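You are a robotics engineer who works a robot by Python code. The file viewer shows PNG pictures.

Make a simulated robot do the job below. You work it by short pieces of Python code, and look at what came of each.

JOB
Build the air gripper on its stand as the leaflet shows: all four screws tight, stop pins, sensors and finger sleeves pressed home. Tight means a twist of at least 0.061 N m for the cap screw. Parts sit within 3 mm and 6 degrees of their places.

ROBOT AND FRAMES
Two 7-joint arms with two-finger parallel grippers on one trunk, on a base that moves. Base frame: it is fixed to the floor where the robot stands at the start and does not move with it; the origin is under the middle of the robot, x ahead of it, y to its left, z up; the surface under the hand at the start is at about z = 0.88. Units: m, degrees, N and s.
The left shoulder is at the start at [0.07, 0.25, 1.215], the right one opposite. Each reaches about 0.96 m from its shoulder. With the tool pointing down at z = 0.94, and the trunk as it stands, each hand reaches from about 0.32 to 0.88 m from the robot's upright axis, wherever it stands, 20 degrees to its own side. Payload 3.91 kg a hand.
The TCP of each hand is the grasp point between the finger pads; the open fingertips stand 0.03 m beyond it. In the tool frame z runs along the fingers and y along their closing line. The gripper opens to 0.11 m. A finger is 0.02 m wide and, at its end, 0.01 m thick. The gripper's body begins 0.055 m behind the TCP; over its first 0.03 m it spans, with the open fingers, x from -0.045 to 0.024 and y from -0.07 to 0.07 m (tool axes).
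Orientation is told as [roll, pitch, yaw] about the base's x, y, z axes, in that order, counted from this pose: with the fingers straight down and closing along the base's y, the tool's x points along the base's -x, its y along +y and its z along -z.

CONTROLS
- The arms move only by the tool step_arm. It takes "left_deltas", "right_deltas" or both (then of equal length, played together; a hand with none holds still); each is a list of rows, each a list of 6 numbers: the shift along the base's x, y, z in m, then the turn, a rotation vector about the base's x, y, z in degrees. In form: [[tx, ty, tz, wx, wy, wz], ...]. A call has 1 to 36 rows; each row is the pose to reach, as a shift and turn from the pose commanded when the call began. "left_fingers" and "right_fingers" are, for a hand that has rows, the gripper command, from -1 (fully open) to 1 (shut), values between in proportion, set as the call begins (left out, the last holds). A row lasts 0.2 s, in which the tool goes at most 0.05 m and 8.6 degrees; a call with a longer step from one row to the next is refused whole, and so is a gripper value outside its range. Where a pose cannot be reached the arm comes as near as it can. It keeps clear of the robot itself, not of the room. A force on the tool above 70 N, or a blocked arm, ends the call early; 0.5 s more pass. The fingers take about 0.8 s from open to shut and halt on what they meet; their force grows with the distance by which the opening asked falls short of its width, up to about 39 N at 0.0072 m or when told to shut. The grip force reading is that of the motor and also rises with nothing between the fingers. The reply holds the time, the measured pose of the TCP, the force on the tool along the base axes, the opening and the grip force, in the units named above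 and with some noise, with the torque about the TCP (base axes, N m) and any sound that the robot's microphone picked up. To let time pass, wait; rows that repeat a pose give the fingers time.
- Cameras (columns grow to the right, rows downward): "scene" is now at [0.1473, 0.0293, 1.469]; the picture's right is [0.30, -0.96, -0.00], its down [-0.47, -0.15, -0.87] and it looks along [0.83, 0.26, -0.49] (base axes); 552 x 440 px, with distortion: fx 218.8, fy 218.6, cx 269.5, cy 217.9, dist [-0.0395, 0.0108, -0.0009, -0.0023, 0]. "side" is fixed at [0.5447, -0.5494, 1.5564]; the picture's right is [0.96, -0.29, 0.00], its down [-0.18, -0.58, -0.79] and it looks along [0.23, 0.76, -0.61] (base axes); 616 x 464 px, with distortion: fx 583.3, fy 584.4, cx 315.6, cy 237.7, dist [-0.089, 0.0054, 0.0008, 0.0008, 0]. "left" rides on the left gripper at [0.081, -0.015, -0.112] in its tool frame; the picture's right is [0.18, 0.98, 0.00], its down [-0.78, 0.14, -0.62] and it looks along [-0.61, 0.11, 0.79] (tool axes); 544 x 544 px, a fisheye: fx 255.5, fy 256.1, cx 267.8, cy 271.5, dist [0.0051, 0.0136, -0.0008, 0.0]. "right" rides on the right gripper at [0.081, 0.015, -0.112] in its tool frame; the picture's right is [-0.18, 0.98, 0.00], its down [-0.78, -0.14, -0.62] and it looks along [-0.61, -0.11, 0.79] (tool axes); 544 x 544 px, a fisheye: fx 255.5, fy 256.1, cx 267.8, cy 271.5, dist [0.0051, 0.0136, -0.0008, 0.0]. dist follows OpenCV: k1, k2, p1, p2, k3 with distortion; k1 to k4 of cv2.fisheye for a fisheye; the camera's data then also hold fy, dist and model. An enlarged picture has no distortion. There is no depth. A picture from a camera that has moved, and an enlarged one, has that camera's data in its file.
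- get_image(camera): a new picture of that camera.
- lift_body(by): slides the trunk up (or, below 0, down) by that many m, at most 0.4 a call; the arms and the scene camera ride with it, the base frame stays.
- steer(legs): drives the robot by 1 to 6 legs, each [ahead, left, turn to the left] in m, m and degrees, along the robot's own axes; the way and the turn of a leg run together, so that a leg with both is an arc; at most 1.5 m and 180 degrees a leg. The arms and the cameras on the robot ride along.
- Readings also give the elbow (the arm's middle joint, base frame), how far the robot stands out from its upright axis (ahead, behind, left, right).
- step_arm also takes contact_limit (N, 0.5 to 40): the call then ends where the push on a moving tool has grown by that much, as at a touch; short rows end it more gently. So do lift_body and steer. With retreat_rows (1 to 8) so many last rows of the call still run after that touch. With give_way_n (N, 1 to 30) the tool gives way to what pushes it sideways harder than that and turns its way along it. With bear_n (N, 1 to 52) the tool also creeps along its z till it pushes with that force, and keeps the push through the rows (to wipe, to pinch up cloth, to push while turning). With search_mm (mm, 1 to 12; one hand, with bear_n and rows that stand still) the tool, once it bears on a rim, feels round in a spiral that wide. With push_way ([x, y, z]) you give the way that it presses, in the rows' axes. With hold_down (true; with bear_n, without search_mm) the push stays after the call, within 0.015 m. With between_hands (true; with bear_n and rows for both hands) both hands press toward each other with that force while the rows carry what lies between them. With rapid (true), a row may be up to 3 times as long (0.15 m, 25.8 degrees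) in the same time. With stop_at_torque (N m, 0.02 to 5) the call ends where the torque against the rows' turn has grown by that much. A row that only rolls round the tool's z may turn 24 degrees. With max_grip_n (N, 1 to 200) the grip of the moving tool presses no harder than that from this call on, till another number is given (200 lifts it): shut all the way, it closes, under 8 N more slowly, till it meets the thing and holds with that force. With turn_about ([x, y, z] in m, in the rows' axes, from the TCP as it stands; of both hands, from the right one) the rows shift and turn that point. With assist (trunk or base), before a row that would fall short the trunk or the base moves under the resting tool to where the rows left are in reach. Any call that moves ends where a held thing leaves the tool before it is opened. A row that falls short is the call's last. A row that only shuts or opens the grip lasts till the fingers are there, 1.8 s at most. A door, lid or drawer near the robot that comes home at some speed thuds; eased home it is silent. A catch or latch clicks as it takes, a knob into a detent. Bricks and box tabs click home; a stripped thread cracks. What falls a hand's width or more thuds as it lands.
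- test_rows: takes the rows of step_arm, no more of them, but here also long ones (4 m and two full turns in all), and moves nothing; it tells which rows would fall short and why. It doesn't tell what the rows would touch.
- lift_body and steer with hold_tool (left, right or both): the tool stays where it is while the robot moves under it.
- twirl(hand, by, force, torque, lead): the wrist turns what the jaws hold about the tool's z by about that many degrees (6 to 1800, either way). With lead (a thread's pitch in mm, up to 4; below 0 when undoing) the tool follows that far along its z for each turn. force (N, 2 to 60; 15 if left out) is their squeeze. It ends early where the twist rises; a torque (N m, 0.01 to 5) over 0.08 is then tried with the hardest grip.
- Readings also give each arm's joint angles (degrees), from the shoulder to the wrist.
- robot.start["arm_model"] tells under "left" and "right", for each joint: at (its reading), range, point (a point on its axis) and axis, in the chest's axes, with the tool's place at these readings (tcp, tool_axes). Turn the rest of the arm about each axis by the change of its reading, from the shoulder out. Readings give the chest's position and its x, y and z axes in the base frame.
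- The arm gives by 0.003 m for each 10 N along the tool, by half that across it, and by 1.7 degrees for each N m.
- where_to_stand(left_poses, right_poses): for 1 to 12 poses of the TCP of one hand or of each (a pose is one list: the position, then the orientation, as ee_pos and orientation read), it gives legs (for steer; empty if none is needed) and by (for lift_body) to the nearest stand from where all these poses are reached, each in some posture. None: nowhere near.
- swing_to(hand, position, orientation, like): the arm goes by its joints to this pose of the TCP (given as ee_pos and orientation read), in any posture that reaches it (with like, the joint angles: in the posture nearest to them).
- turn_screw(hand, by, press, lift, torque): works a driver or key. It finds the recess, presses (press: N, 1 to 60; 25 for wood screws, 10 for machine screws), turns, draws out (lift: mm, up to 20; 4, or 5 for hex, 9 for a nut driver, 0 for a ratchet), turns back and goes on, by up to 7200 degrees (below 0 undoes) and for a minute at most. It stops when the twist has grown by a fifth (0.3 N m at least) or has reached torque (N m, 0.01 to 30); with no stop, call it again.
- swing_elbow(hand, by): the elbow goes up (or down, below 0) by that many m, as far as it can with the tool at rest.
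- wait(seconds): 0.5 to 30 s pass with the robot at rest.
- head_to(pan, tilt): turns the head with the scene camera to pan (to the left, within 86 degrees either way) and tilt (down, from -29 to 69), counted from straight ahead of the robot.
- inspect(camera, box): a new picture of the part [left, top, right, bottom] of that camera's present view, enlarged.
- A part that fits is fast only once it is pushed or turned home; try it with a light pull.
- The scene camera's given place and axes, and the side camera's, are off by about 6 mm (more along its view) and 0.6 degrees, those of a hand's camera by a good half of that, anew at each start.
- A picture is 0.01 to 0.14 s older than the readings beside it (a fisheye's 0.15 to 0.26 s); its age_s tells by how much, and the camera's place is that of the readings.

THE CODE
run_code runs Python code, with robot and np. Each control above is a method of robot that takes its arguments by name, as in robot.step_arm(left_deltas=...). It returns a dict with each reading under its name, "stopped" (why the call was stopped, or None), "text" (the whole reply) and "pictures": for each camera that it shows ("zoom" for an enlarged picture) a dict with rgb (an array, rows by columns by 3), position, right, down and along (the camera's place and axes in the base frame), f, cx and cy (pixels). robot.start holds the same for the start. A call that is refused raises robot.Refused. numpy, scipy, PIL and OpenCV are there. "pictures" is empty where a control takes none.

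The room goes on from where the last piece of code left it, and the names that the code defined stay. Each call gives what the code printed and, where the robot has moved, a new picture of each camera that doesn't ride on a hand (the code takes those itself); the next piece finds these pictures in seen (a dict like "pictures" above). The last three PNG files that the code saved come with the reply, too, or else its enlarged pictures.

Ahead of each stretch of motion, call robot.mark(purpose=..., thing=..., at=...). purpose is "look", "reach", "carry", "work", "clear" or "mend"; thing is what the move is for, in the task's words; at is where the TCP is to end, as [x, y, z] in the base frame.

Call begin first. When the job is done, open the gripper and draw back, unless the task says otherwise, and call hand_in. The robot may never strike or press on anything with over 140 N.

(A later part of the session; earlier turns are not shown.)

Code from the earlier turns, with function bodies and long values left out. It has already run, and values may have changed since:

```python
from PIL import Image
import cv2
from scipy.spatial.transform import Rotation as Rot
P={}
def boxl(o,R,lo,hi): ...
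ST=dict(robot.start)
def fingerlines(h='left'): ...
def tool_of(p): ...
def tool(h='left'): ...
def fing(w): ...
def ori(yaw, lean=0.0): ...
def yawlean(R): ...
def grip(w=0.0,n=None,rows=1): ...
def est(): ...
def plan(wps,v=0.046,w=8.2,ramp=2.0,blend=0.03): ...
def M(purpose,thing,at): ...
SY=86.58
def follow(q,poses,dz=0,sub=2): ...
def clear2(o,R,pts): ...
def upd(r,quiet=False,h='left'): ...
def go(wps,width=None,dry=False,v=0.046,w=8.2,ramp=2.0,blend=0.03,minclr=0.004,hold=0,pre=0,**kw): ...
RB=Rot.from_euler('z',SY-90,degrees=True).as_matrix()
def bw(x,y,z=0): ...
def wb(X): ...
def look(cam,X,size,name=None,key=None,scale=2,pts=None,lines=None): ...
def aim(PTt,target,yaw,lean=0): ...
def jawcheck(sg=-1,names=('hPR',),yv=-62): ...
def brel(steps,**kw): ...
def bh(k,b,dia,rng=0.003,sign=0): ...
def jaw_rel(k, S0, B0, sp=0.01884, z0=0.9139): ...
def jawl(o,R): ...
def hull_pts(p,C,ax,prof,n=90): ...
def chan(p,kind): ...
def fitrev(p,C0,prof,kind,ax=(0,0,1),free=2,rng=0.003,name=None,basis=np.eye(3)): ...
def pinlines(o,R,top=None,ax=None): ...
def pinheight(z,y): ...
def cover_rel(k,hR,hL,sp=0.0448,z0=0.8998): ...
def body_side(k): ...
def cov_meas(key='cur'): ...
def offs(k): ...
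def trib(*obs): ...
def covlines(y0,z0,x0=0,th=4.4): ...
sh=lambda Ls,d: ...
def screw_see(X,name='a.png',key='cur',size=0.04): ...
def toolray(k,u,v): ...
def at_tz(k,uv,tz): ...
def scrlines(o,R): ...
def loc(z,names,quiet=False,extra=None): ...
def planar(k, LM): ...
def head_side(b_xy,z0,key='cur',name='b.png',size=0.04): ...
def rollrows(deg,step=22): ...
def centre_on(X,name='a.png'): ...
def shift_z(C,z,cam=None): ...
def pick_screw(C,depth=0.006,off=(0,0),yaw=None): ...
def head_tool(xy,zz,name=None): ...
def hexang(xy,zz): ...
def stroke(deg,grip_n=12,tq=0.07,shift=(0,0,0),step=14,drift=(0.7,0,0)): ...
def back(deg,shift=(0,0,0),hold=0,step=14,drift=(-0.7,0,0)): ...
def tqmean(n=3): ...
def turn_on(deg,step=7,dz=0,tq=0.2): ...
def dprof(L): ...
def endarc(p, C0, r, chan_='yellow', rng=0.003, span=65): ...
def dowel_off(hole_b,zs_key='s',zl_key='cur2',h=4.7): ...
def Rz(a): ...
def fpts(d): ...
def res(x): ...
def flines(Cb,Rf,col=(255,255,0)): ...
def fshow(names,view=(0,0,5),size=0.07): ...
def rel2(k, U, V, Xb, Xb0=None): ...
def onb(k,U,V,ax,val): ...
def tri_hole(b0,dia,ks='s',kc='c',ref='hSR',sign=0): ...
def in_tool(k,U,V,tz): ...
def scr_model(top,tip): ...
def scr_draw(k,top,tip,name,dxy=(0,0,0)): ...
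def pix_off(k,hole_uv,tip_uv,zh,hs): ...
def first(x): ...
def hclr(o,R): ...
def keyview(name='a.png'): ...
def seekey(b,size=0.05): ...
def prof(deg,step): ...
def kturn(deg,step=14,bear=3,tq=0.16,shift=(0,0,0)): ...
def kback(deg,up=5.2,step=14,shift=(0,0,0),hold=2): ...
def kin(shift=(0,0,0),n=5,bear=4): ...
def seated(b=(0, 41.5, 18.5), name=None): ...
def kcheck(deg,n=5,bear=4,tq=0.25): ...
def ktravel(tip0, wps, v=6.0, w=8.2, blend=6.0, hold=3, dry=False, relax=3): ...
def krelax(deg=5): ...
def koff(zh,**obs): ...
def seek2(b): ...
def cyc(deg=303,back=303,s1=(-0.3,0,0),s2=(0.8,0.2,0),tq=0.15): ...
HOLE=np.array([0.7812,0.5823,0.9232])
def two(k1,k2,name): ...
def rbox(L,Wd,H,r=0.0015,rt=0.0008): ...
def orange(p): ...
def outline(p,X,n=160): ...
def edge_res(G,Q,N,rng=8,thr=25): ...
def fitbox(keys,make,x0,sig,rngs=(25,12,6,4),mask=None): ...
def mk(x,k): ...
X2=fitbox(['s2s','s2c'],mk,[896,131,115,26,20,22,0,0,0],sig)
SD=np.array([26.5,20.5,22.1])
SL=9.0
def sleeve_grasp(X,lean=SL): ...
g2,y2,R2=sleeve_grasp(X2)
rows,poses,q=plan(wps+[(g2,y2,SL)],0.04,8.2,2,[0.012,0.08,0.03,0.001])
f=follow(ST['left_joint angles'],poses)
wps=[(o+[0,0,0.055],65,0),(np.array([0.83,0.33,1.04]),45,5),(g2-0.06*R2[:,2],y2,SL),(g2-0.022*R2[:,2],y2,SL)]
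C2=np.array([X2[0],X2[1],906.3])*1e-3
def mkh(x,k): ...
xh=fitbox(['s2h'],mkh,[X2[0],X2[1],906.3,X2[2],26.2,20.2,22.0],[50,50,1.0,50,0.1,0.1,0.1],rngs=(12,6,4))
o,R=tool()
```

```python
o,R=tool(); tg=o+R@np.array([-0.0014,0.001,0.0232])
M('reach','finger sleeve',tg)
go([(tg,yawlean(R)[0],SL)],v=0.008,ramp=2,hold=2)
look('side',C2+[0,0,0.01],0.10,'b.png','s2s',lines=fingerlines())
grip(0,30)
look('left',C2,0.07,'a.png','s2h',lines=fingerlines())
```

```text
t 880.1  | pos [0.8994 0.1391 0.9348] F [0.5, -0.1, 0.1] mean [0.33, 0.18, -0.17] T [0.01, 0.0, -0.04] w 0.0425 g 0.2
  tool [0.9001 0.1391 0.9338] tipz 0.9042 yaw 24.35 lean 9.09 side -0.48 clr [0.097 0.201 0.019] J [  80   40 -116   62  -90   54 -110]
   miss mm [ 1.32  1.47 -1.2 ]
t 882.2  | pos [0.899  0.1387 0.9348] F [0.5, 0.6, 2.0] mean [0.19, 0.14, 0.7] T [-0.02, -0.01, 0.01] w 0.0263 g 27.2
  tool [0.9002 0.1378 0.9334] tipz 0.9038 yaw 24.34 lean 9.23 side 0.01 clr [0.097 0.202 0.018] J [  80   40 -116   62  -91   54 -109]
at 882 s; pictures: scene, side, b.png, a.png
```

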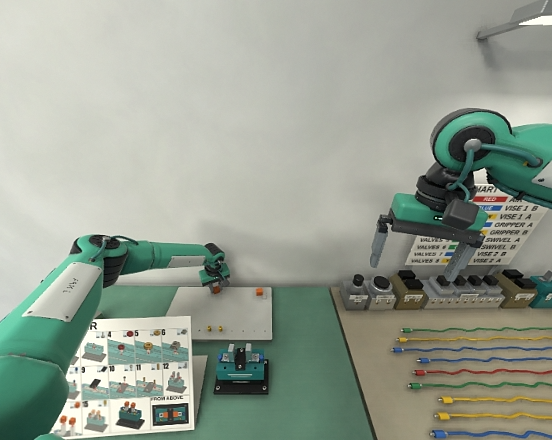

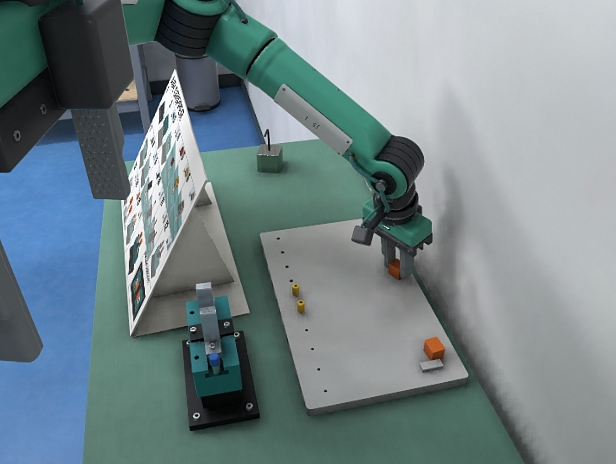

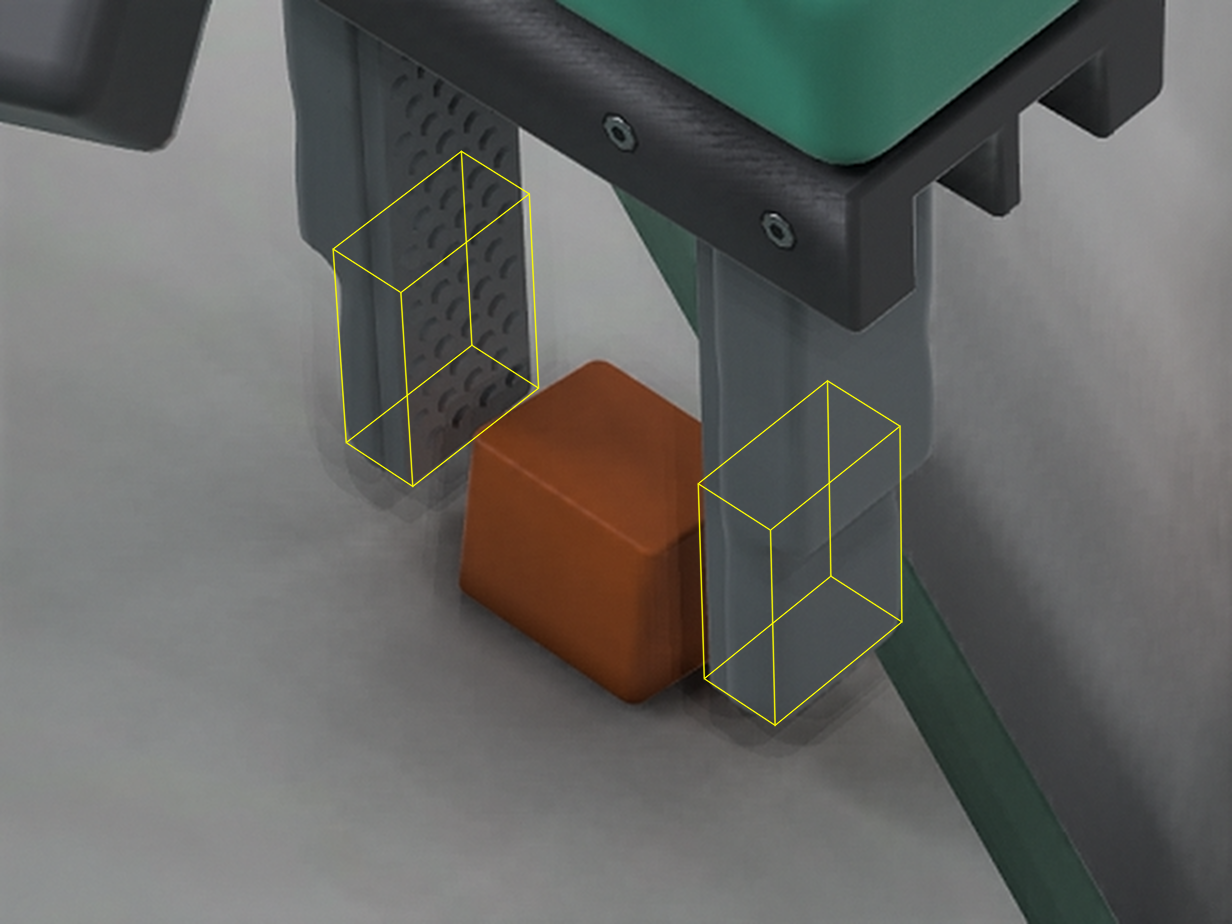

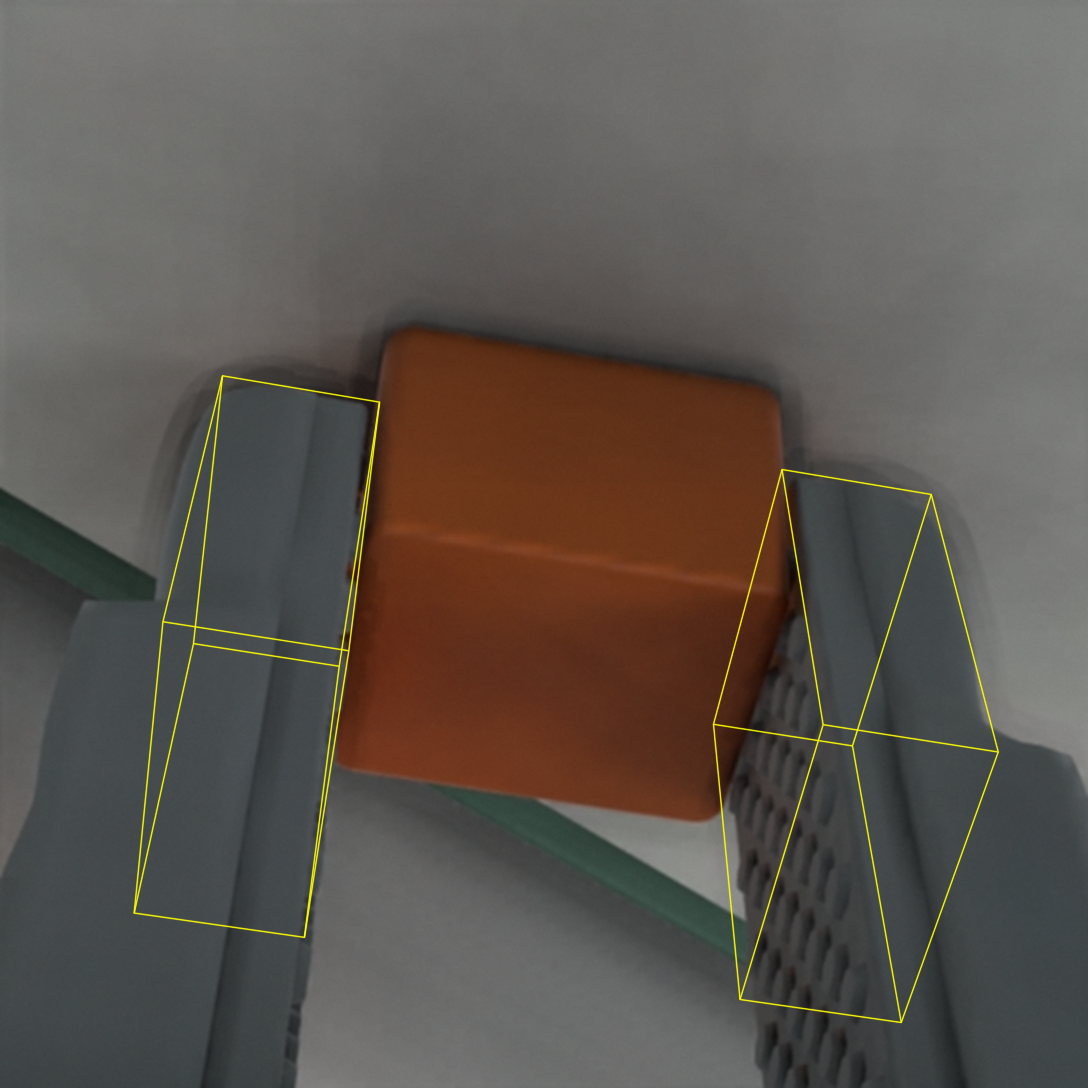

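```python
xh=fitbox(['s2h'],mkh,[902.4,139.3,905.8,114.3,26.2,20.2,22.0],[50,50,0.7,50,0.1,0.1,0.1],rngs=(12,6,4))
o,R=tool_of(P['s2h']); SC=(xh[:3]*1e-3-o)@R; SR=R.T@Rot.from_euler('z',xh[3]-90,degrees=True).as_matrix()
print('sleeve centre in tool',(SC*1e3).round(2),'yaw diff',xh[3]-90-yawlean(R)[0],'lean',yawlean(R)[1])
look('side',bw(0,0,55),0.075,'a.png','us'); look('scene',bw(0,0,55),0.085,'b.png','uc')
```

```text
fit [903.8  139.65 905.38 114.39  25.92  20.26  21.99] n [155] med res px 0.29
sleeve centre in tool [ 0.5   0.19 28.31] yaw diff 0.051572428225412636 lean 9.228940044091745
at 882 s; pictures: a.png, b.png
```

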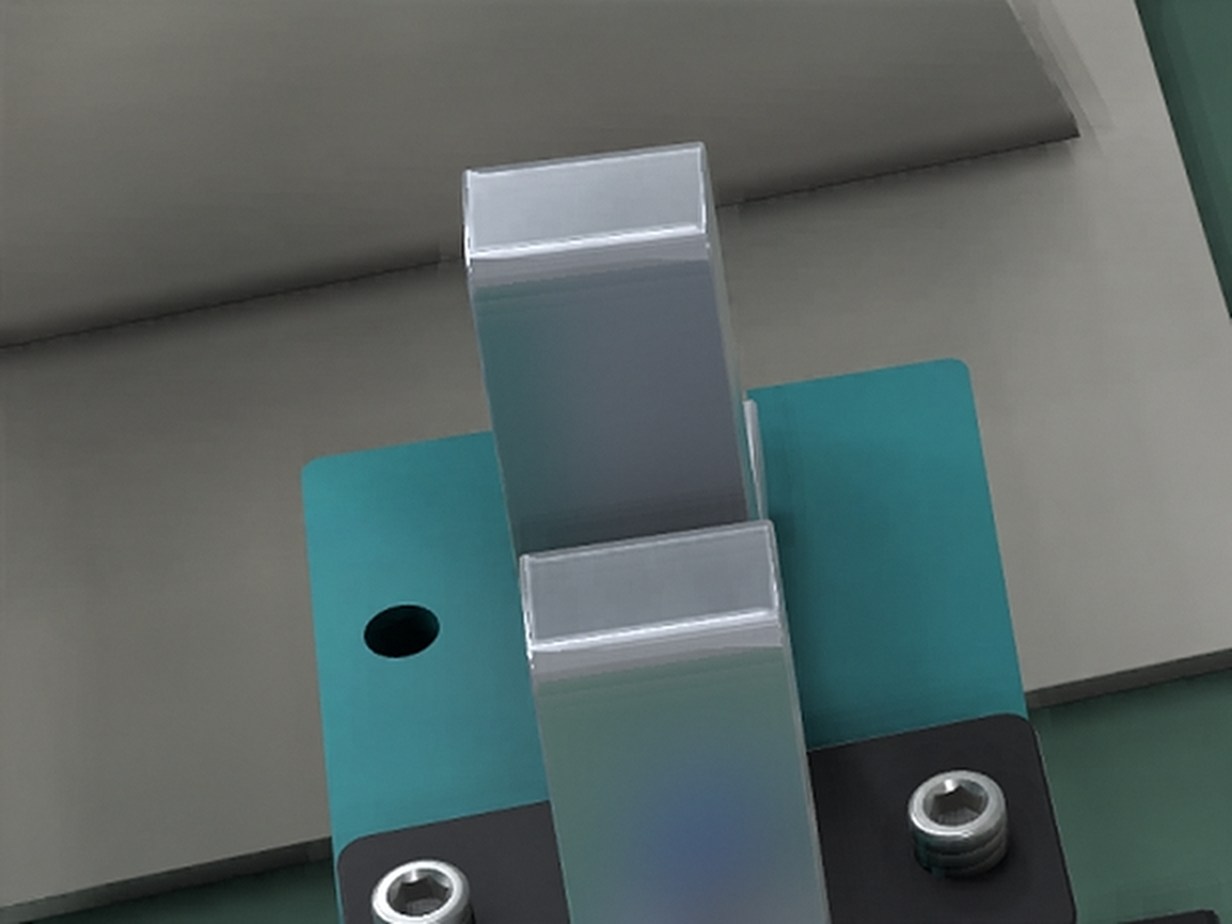

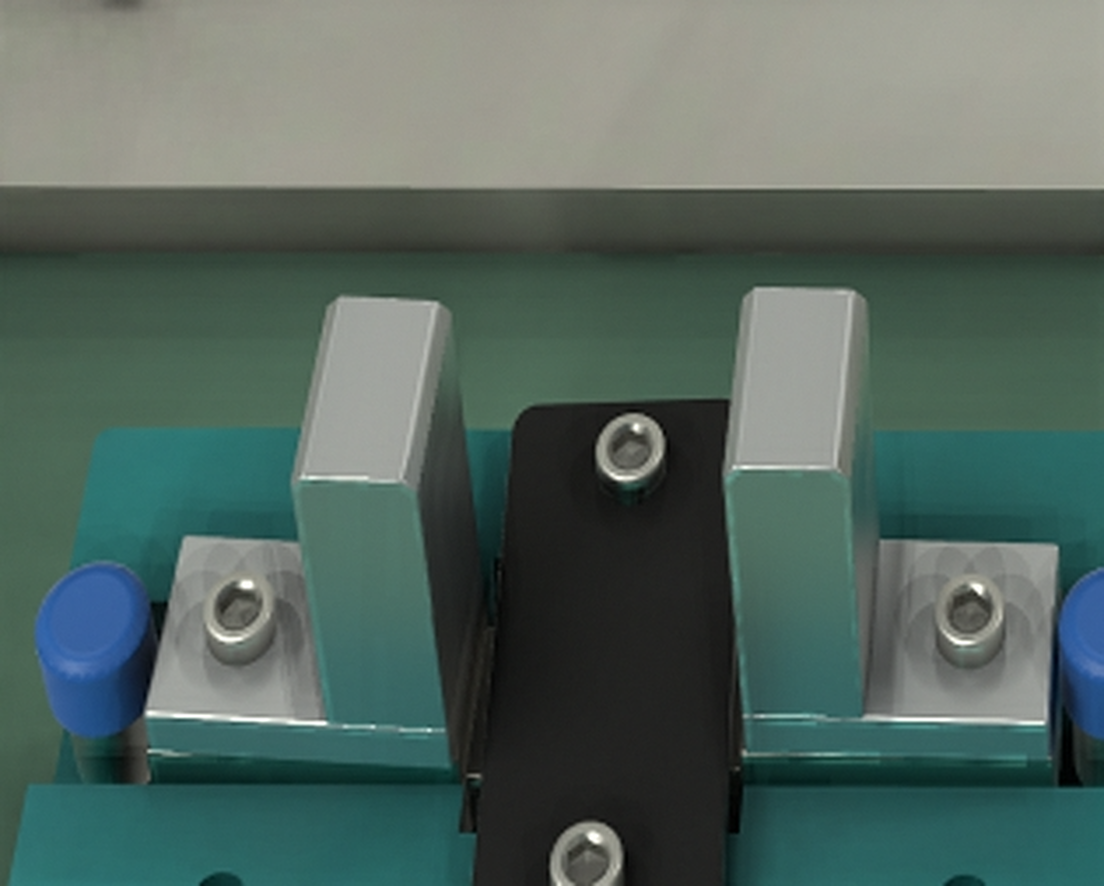

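```python
def quad(k,uvs,z=62.7):
    Q=np.array([onb(k,u,v,2,z) for u,v in uvs])[:,:2]
    return Q
# corners: (-x,+y),(+x,+y),(+x,-y),(-x,-y)
for nm,k,uvs in (('L side','us',[(466,171),(703,143),(707,227),(469,254)]),('L scene','uc',[(301,476),(340,296),(438,300),(404,480)]),
                 ('R side','us',[(522,556),(769,520),(778,611),(530,648)]),('R scene','uc',[(736,466),(755,288),(855,290),(839,468)])):
    Q=quad(k,uvs); e1=(Q[1]-Q[0]+Q[2]-Q[3])/2; e2=(Q[0]-Q[3]+Q[1]-Q[2])/2
    print(nm,Q.mean(0).round(2),'size',np.linalg.norm(e1).round(2),np.linalg.norm(e2).round(2),'yaw',np.degrees(np.arctan2(e1[1],e1[0])).round(2),(np.degrees(np.arctan2(e2[1],e2[0]))-90).round(2))
for uv in ((146,713),(445,731),(745,714),(1046,721)): print(onb('uc',*uv,2,12.7).round(2))
print(bh('uc',(23.4,-1.2,9.8),0.0054,sign=1),bh('us',(22.7,-0.3,9.8),0.0054,sign=1),bh('us',(-22.4,41.6,0),0.0065,sign=1))
```

```text
L side [-0.42 23.54] size 19.5 10.47 yaw -3.29 -3.09
L scene [ 0.39 22.09] size 19.64 11.15 yaw -3.14 -2.11
R side [  0.76 -23.27] size 19.42 10.48 yaw -1.16 -1.33
R scene [  1.59 -24.78] size 19.47 11.25 yaw -1.09 -0.98
[-7.84 50.21 12.7 ]
[-9.69 15.99 12.7 ]
[ -7.83 -17.85  12.7 ]
[ -8.52 -52.13  12.7 ]
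(array([22.72, -1.08,  9.8 ]), np.float64(5.26), np.float64(10.1)) (array([22.6 , -0.15,  9.8 ]), np.float64(5.54), np.float64(13.3)) (array([-22.38,  41.72,   0.  ]), np.float64(6.53), np.float64(15.6))
at 882 s; pictures: none, as the robot has not moved
```

```python
UL=np.array([-0.4,23.6,62.7]); UR=np.array([0.8,-23.2,62.7]); YL=SY-3.1; YR=SY-1.15
LN=9.2
tg=aim(SC,bw(UL[0],UL[1],62.7+11+6),YL,LN)
M('carry','finger sleeve',tg)
o,R=tool(); y,l=yawlean(R)
go([(o+[-0.004,-0.002,0.025],y,l)],v=0.007,ramp=2)
o,R=est()
wps=[(np.array([0.80,0.09,1.06]),45,LN),(tg+[0.06,0.003,0.03],YL-6,LN),(tg+[0,0,0.012],YL,LN),(tg,YL,LN)]
go(wps,v=0.026,ramp=3,blend=[0.06,0.04,0.008],hold=4)
def sleeve_lines(o=None,R=None):
    if o is None: o,R=tool()
    C=o+R@SC; Rs=R@SR; h=np.array([SD[1],SD[0],SD[2]])*0.5e-3; return boxl(C,Rs,-h,h)
def up_lines(U,yaw):
    Ru=RB@Rot.from_euler('z',yaw,degrees=True).as_matrix(); return [(L,(0,255,255)) for L in boxl(bw(*U),Ru,[-0.00975,-0.007,-0.03],[0.00975,0.007,0])]
def see_sleeve(U,yaw,lines=True):
    L=(sleeve_lines()+up_lines(U,yaw)) if lines else None
    look('left',bw(U[0],U[1],66),0.06,'a.png','cur',lines=L); look('side',bw(U[0],U[1],66),0.075,'b.png','s',lines=L); look('scene',bw(U[0],U[1],66),0.085,'c.png','c',lines=L)
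see_sleeve(UL,-3.1,False)
o,R=tool(); print(wb(o+R@SC))
```

```text
t 883.7  | pos [0.8967 0.1377 0.9583] F [-1.4, -0.3, 1.1] mean None T [0.0, 0.03, 0.05] w 0.0263 g 27.1
  tool [0.8953 0.137  0.9581] tipz 0.9285 yaw 24.26 lean 9.21 side 0.10 clr [0.11  0.189 0.023] J [  83   42 -116   65  -91   56 -108]
t 888.3  | pos [0.5686 0.0368 1.0884] F [-1.0, 0.1, -0.8] mean [0.23, -0.37, -0.18] T [-0.01, 0.02, 0.01] w 0.0263 g 27.2
  tool [0.5703 0.0368 1.0869] tipz 1.0573 yaw 83.35 lean 9.20 side -0.26 clr [0.12  0.067 0.322] J [  98   46 -118  126  -98   78    4]
   miss mm [ 0.3   2.08 -0.24]
[-0.0845 25.6867 79.4569]
at 888 s; pictures: scene, side, a.png, b.png, c.png
```

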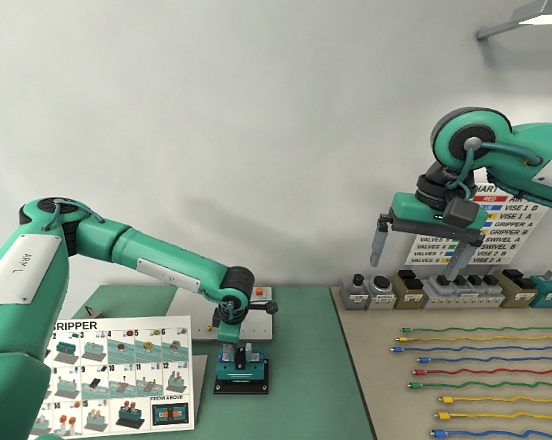

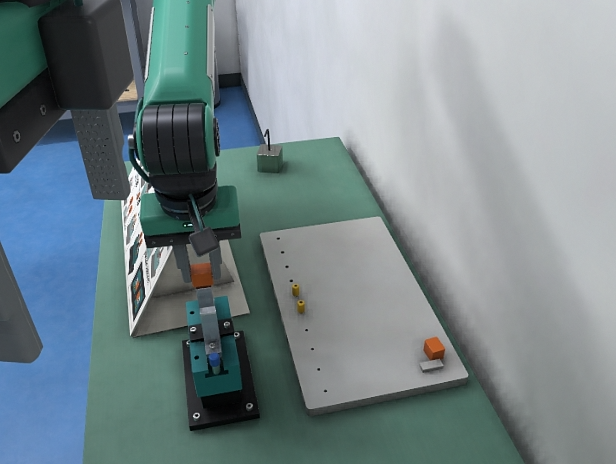

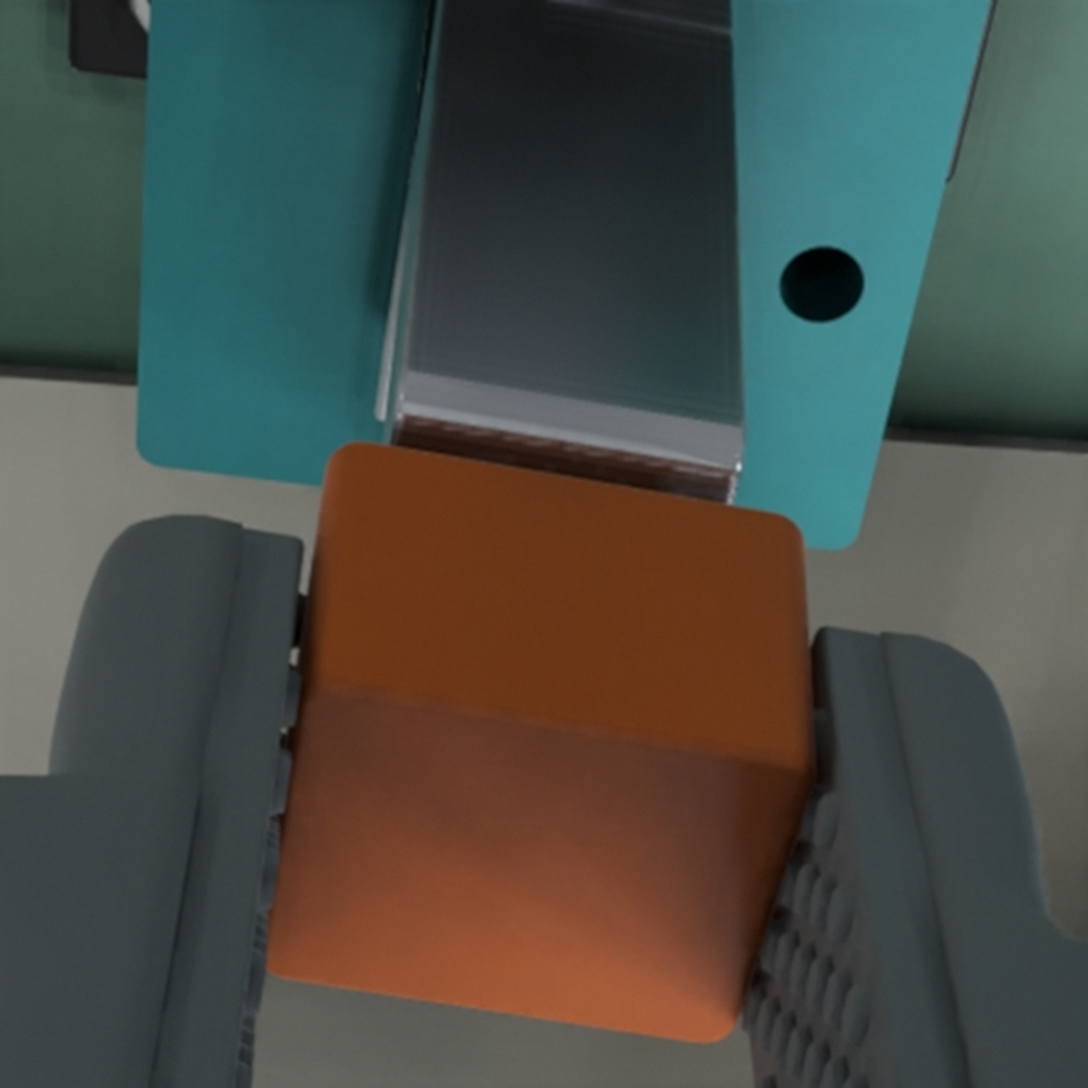

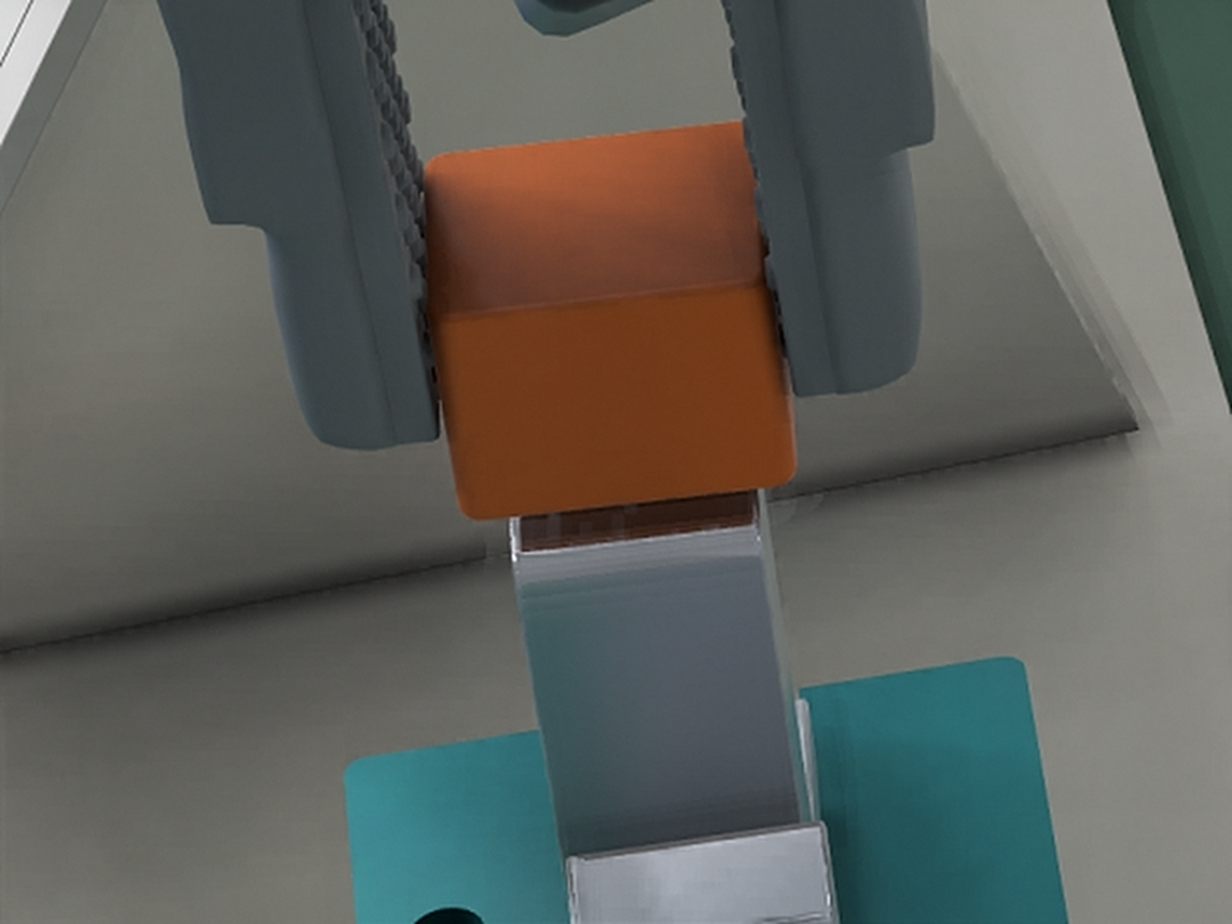

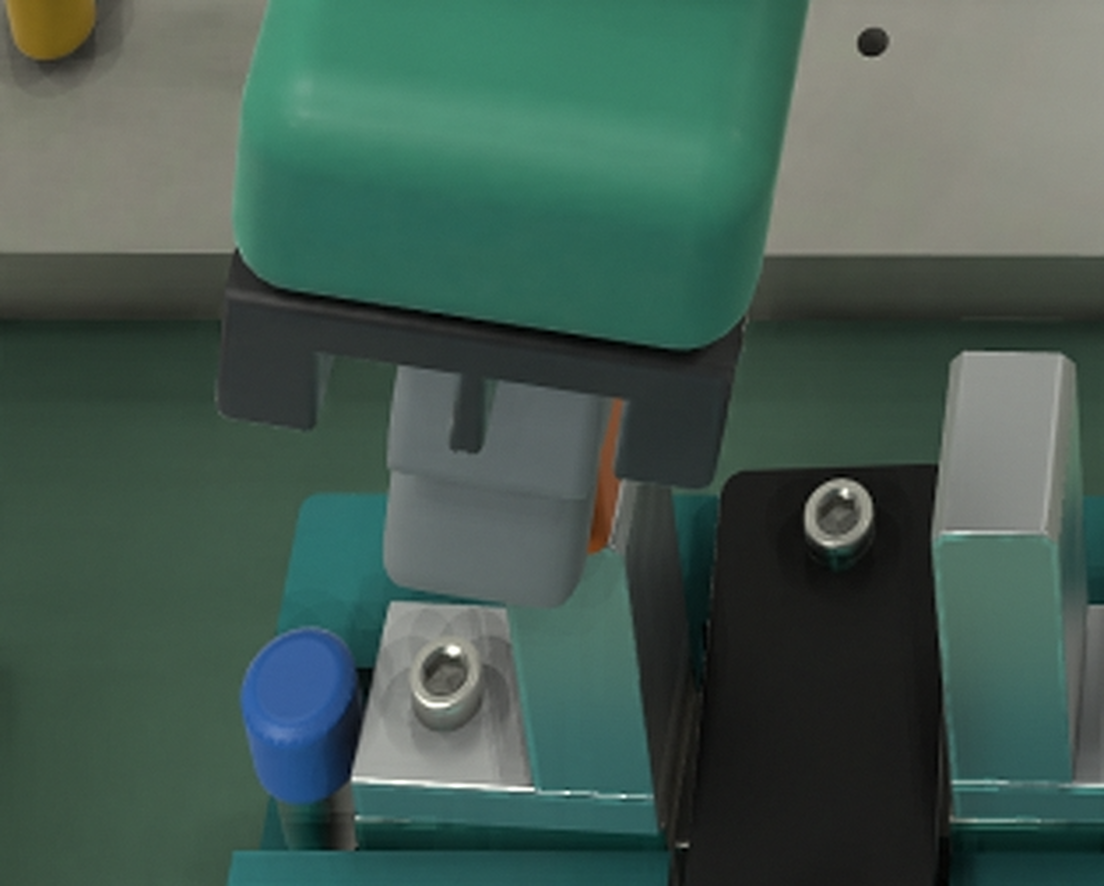

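```python
def sleeve_fit(Us,Uc,yaw,d0):
    def mk2(x,k):
        U=Us if k=='s' else Uc
        Rs=RB@Rot.from_euler('z',x[3],degrees=True).as_matrix()@Rot.from_euler('x',x[4],degrees=True).as_matrix()
        return (rbox(0.0264,0.0204,0.0221)+[0,0,0.01105])@Rs.T+bw(U[0]+x[0],U[1]+x[1],62.7+x[2])
    x=fitbox(['s','c'],mk2,list(d0)+[yaw,0],[5,5,5,3,1.0],rngs=(14,8,4,3))
    for k,n in (('s','b.png'),('c','c.png')):
        X=mk2(x,k); Q,N=outline(P[k],X); im=cv2.resize(np.ascontiguousarray(P[k]['rgb']).astype('uint8'),None,fx=2,fy=2,interpolation=cv2.INTER_CUBIC)
        for q in Q: cv2.circle(im,tuple(int(round(a)) for a in (q+.5)*2-.5),1,(255,255,0),-1)
        Image.fromarray(im).save(n)
    return x
xs=sleeve_fit((-0.42,23.54),(0.39,22.09),-3.1,(0,2,5.5))
# hand camera: near bottom edge of the sleeve against the near top edge of the upright
A=[onb('cur',*uv,2,62.7) for uv in ((400,413),(740,468))]; print(np.round(A,2),np.degrees(np.arctan2(*(A[0]-A[1])[[1,0]])).round(2))
for h in (4,5,6,7):
    B=[onb('cur',*uv,2,62.7+h) for uv in ((333,440),(803,517))]; print(h,(np.mean(B,0)+[0,10.2,0]-np.mean(A,0)-[0,5.3,0]).round(2),np.degrees(np.arctan2(*(B[0]-B[1])[[1,0]])).round(2),np.linalg.norm(B[0]-B[1]).round(2))
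```

```text
fit [-0.21  4.87  3.8  -1.84  1.22] n [160, 26] med res px 0.79
[[  9.25  16.74  62.7 ]
 [-10.15  17.54  62.7 ]] -2.37
4 [-0.01  4.73  4.  ] -2.59 26.4
5 [0.06 4.06 5.  ] -2.59 26.21
6 [0.12 3.4  6.  ] -2.59 26.02
7 [0.19 2.73 7.  ] -2.59 25.83
at 888 s; pictures: b.png, c.png
```

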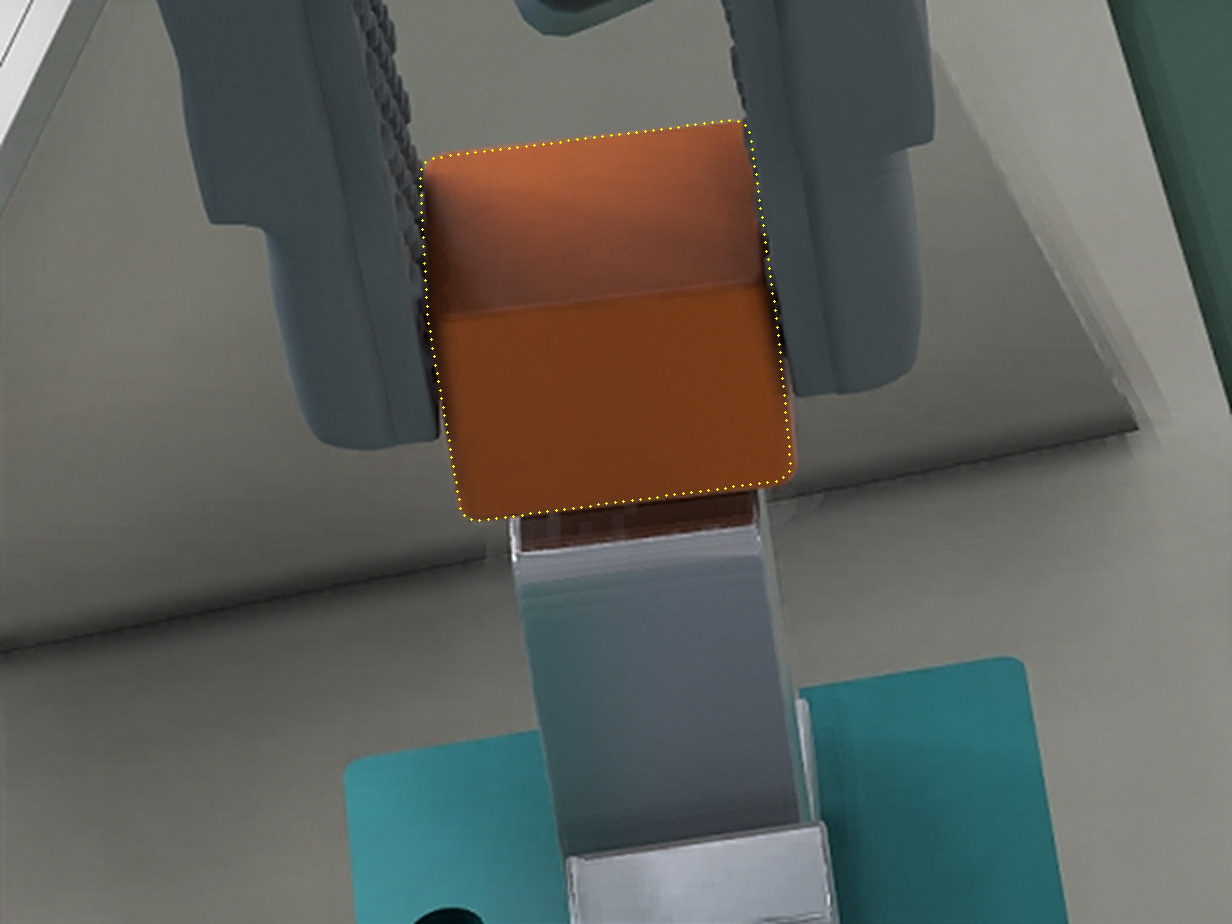

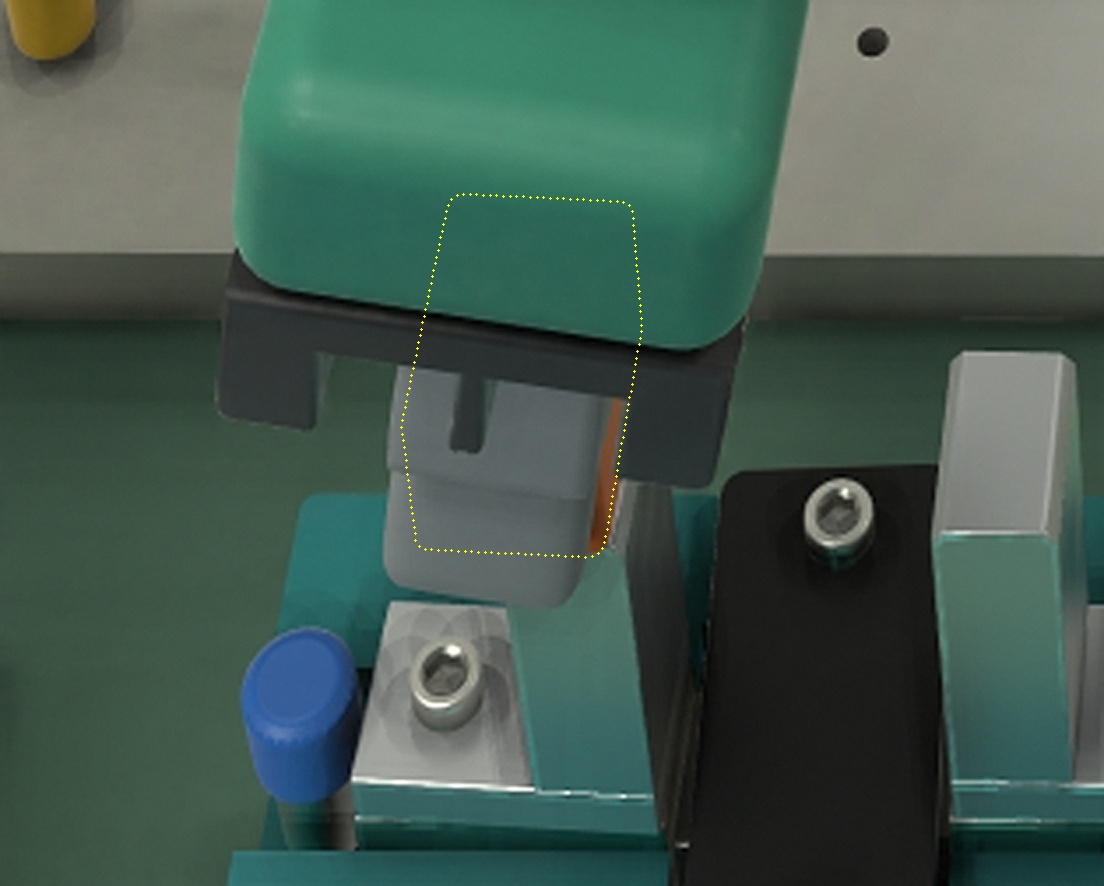

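```python
d=np.array([0.05,-4.6,-2.2])
M('carry','finger sleeve',tool()[0]+RB@d*1e-3)
brel([d*[0.5,0.5,0.3],d*[1,1,0.7],d,d,d])
see_sleeve(UL,-3.1,False)
xs=sleeve_fit((-0.42,23.54),(0.39,22.09),-3.1,(0,0,1.7))
```

```text
t 889.4  | pos [0.5694 0.0315 1.0857] F [0.0, -0.3, 0.0] mean [0.08, 0.07, 0.31] T [-0.04, 0.01, 0.0] w 0.0263 g 26.9
  tool [0.5694 0.0301 1.0852] tipz 1.0556 yaw 83.26 lean 9.11 side -0.32 clr [0.121 0.073 0.322] J [  98   45 -117  125  -98   78    4]
fit [-0.39  1.34 -0.43 -2.04  2.07] n [160, 9] med res px 1.09
at 889 s; pictures: scene, side, a.png, b.png, c.png
```

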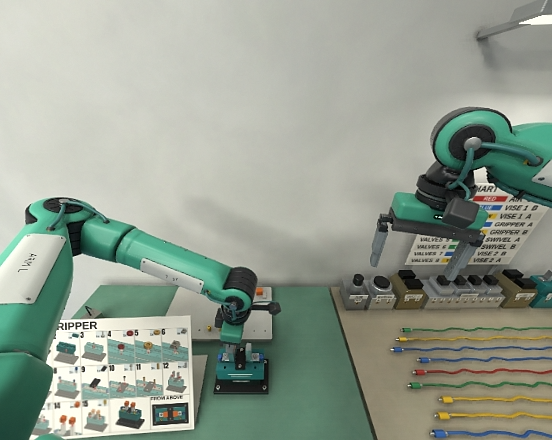

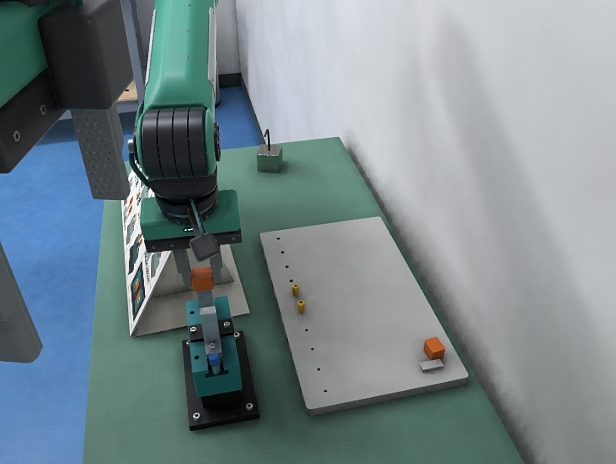

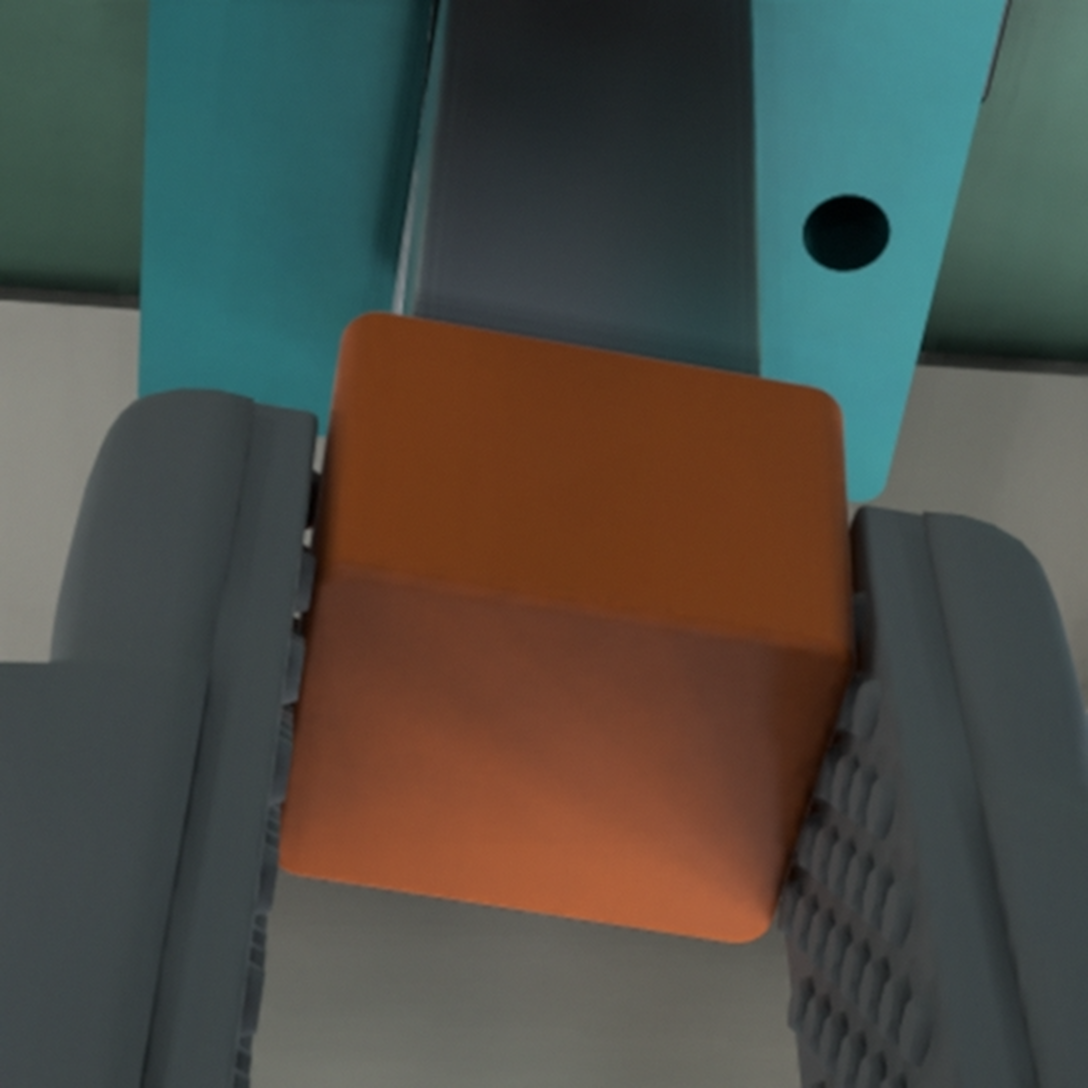

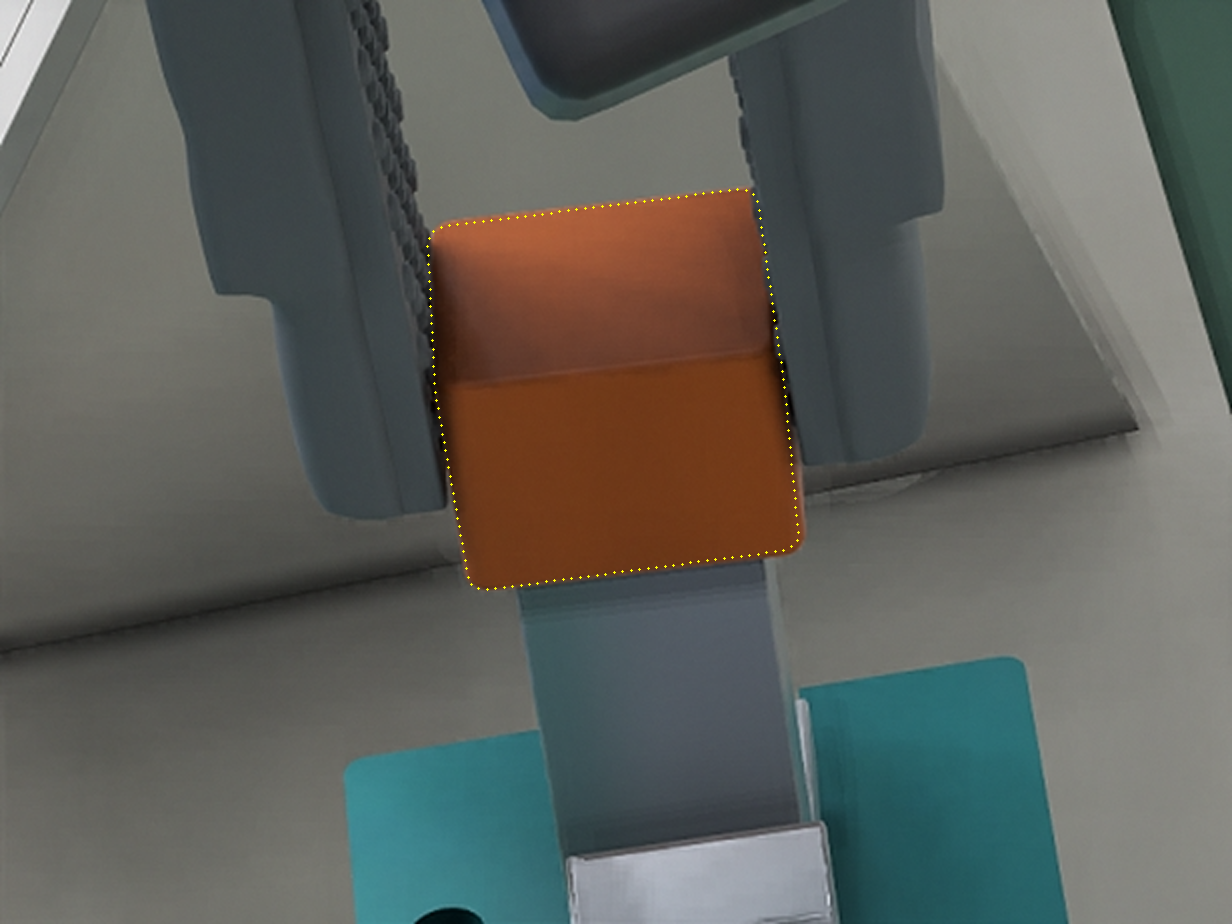

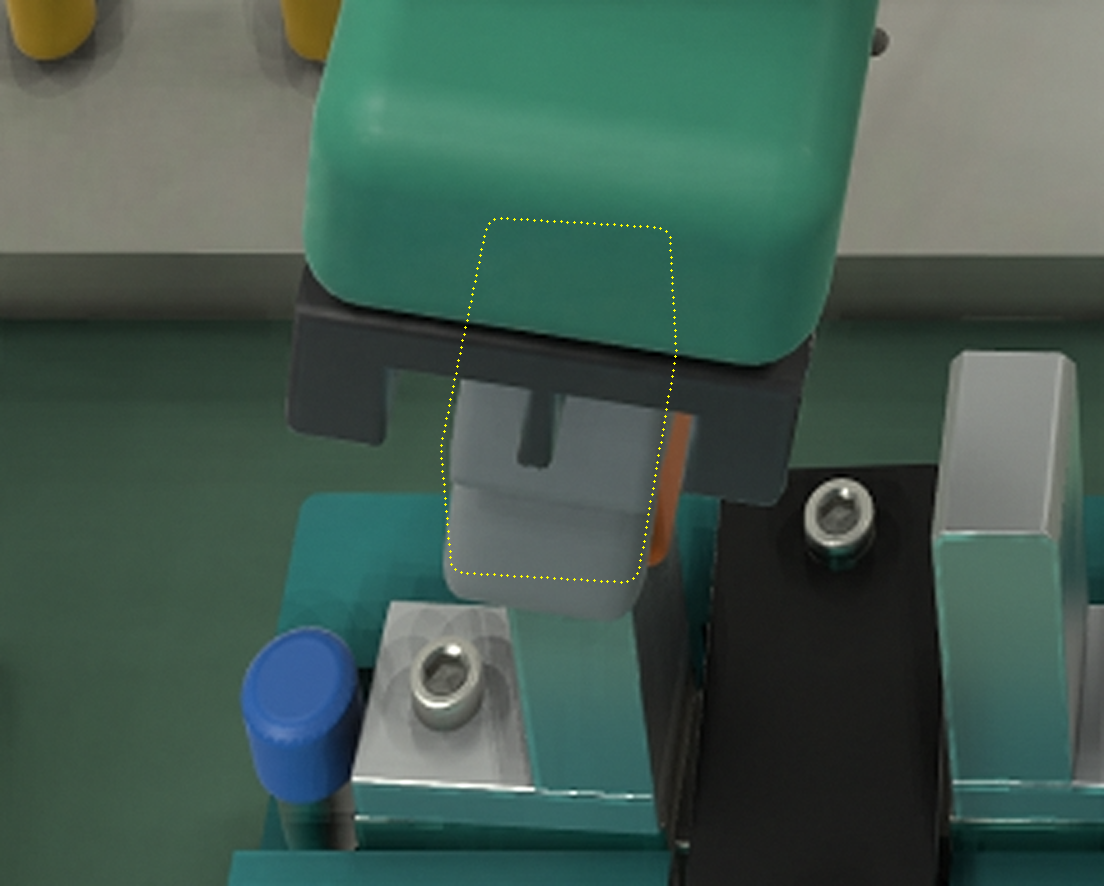

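```python
xs=sleeve_fit((-0.42,23.54),(0.39,22.09),-3.1,(0,-1.0,2.0))
for h in (1,2,3):
    B=onb('c',667,566,2,62.7+h); print(h,B.round(2), 'dy',round(B[1]+10.2-22.09-0.65,2),'dx',round(B[0]+13.2-0.39+0.55,2))
```

```text
fit [-0.29 -2.1   2.37 -1.88  1.13] n [159, 26] med res px 0.69
1 [-12.56  10.45  63.7 ] dy -2.09 dx 0.8
2 [-13.11  10.3   64.7 ] dy -2.24 dx 0.25
3 [-13.66  10.16  65.7 ] dy -2.38 dx -0.3
at 889 s; pictures: b.png, c.png
```

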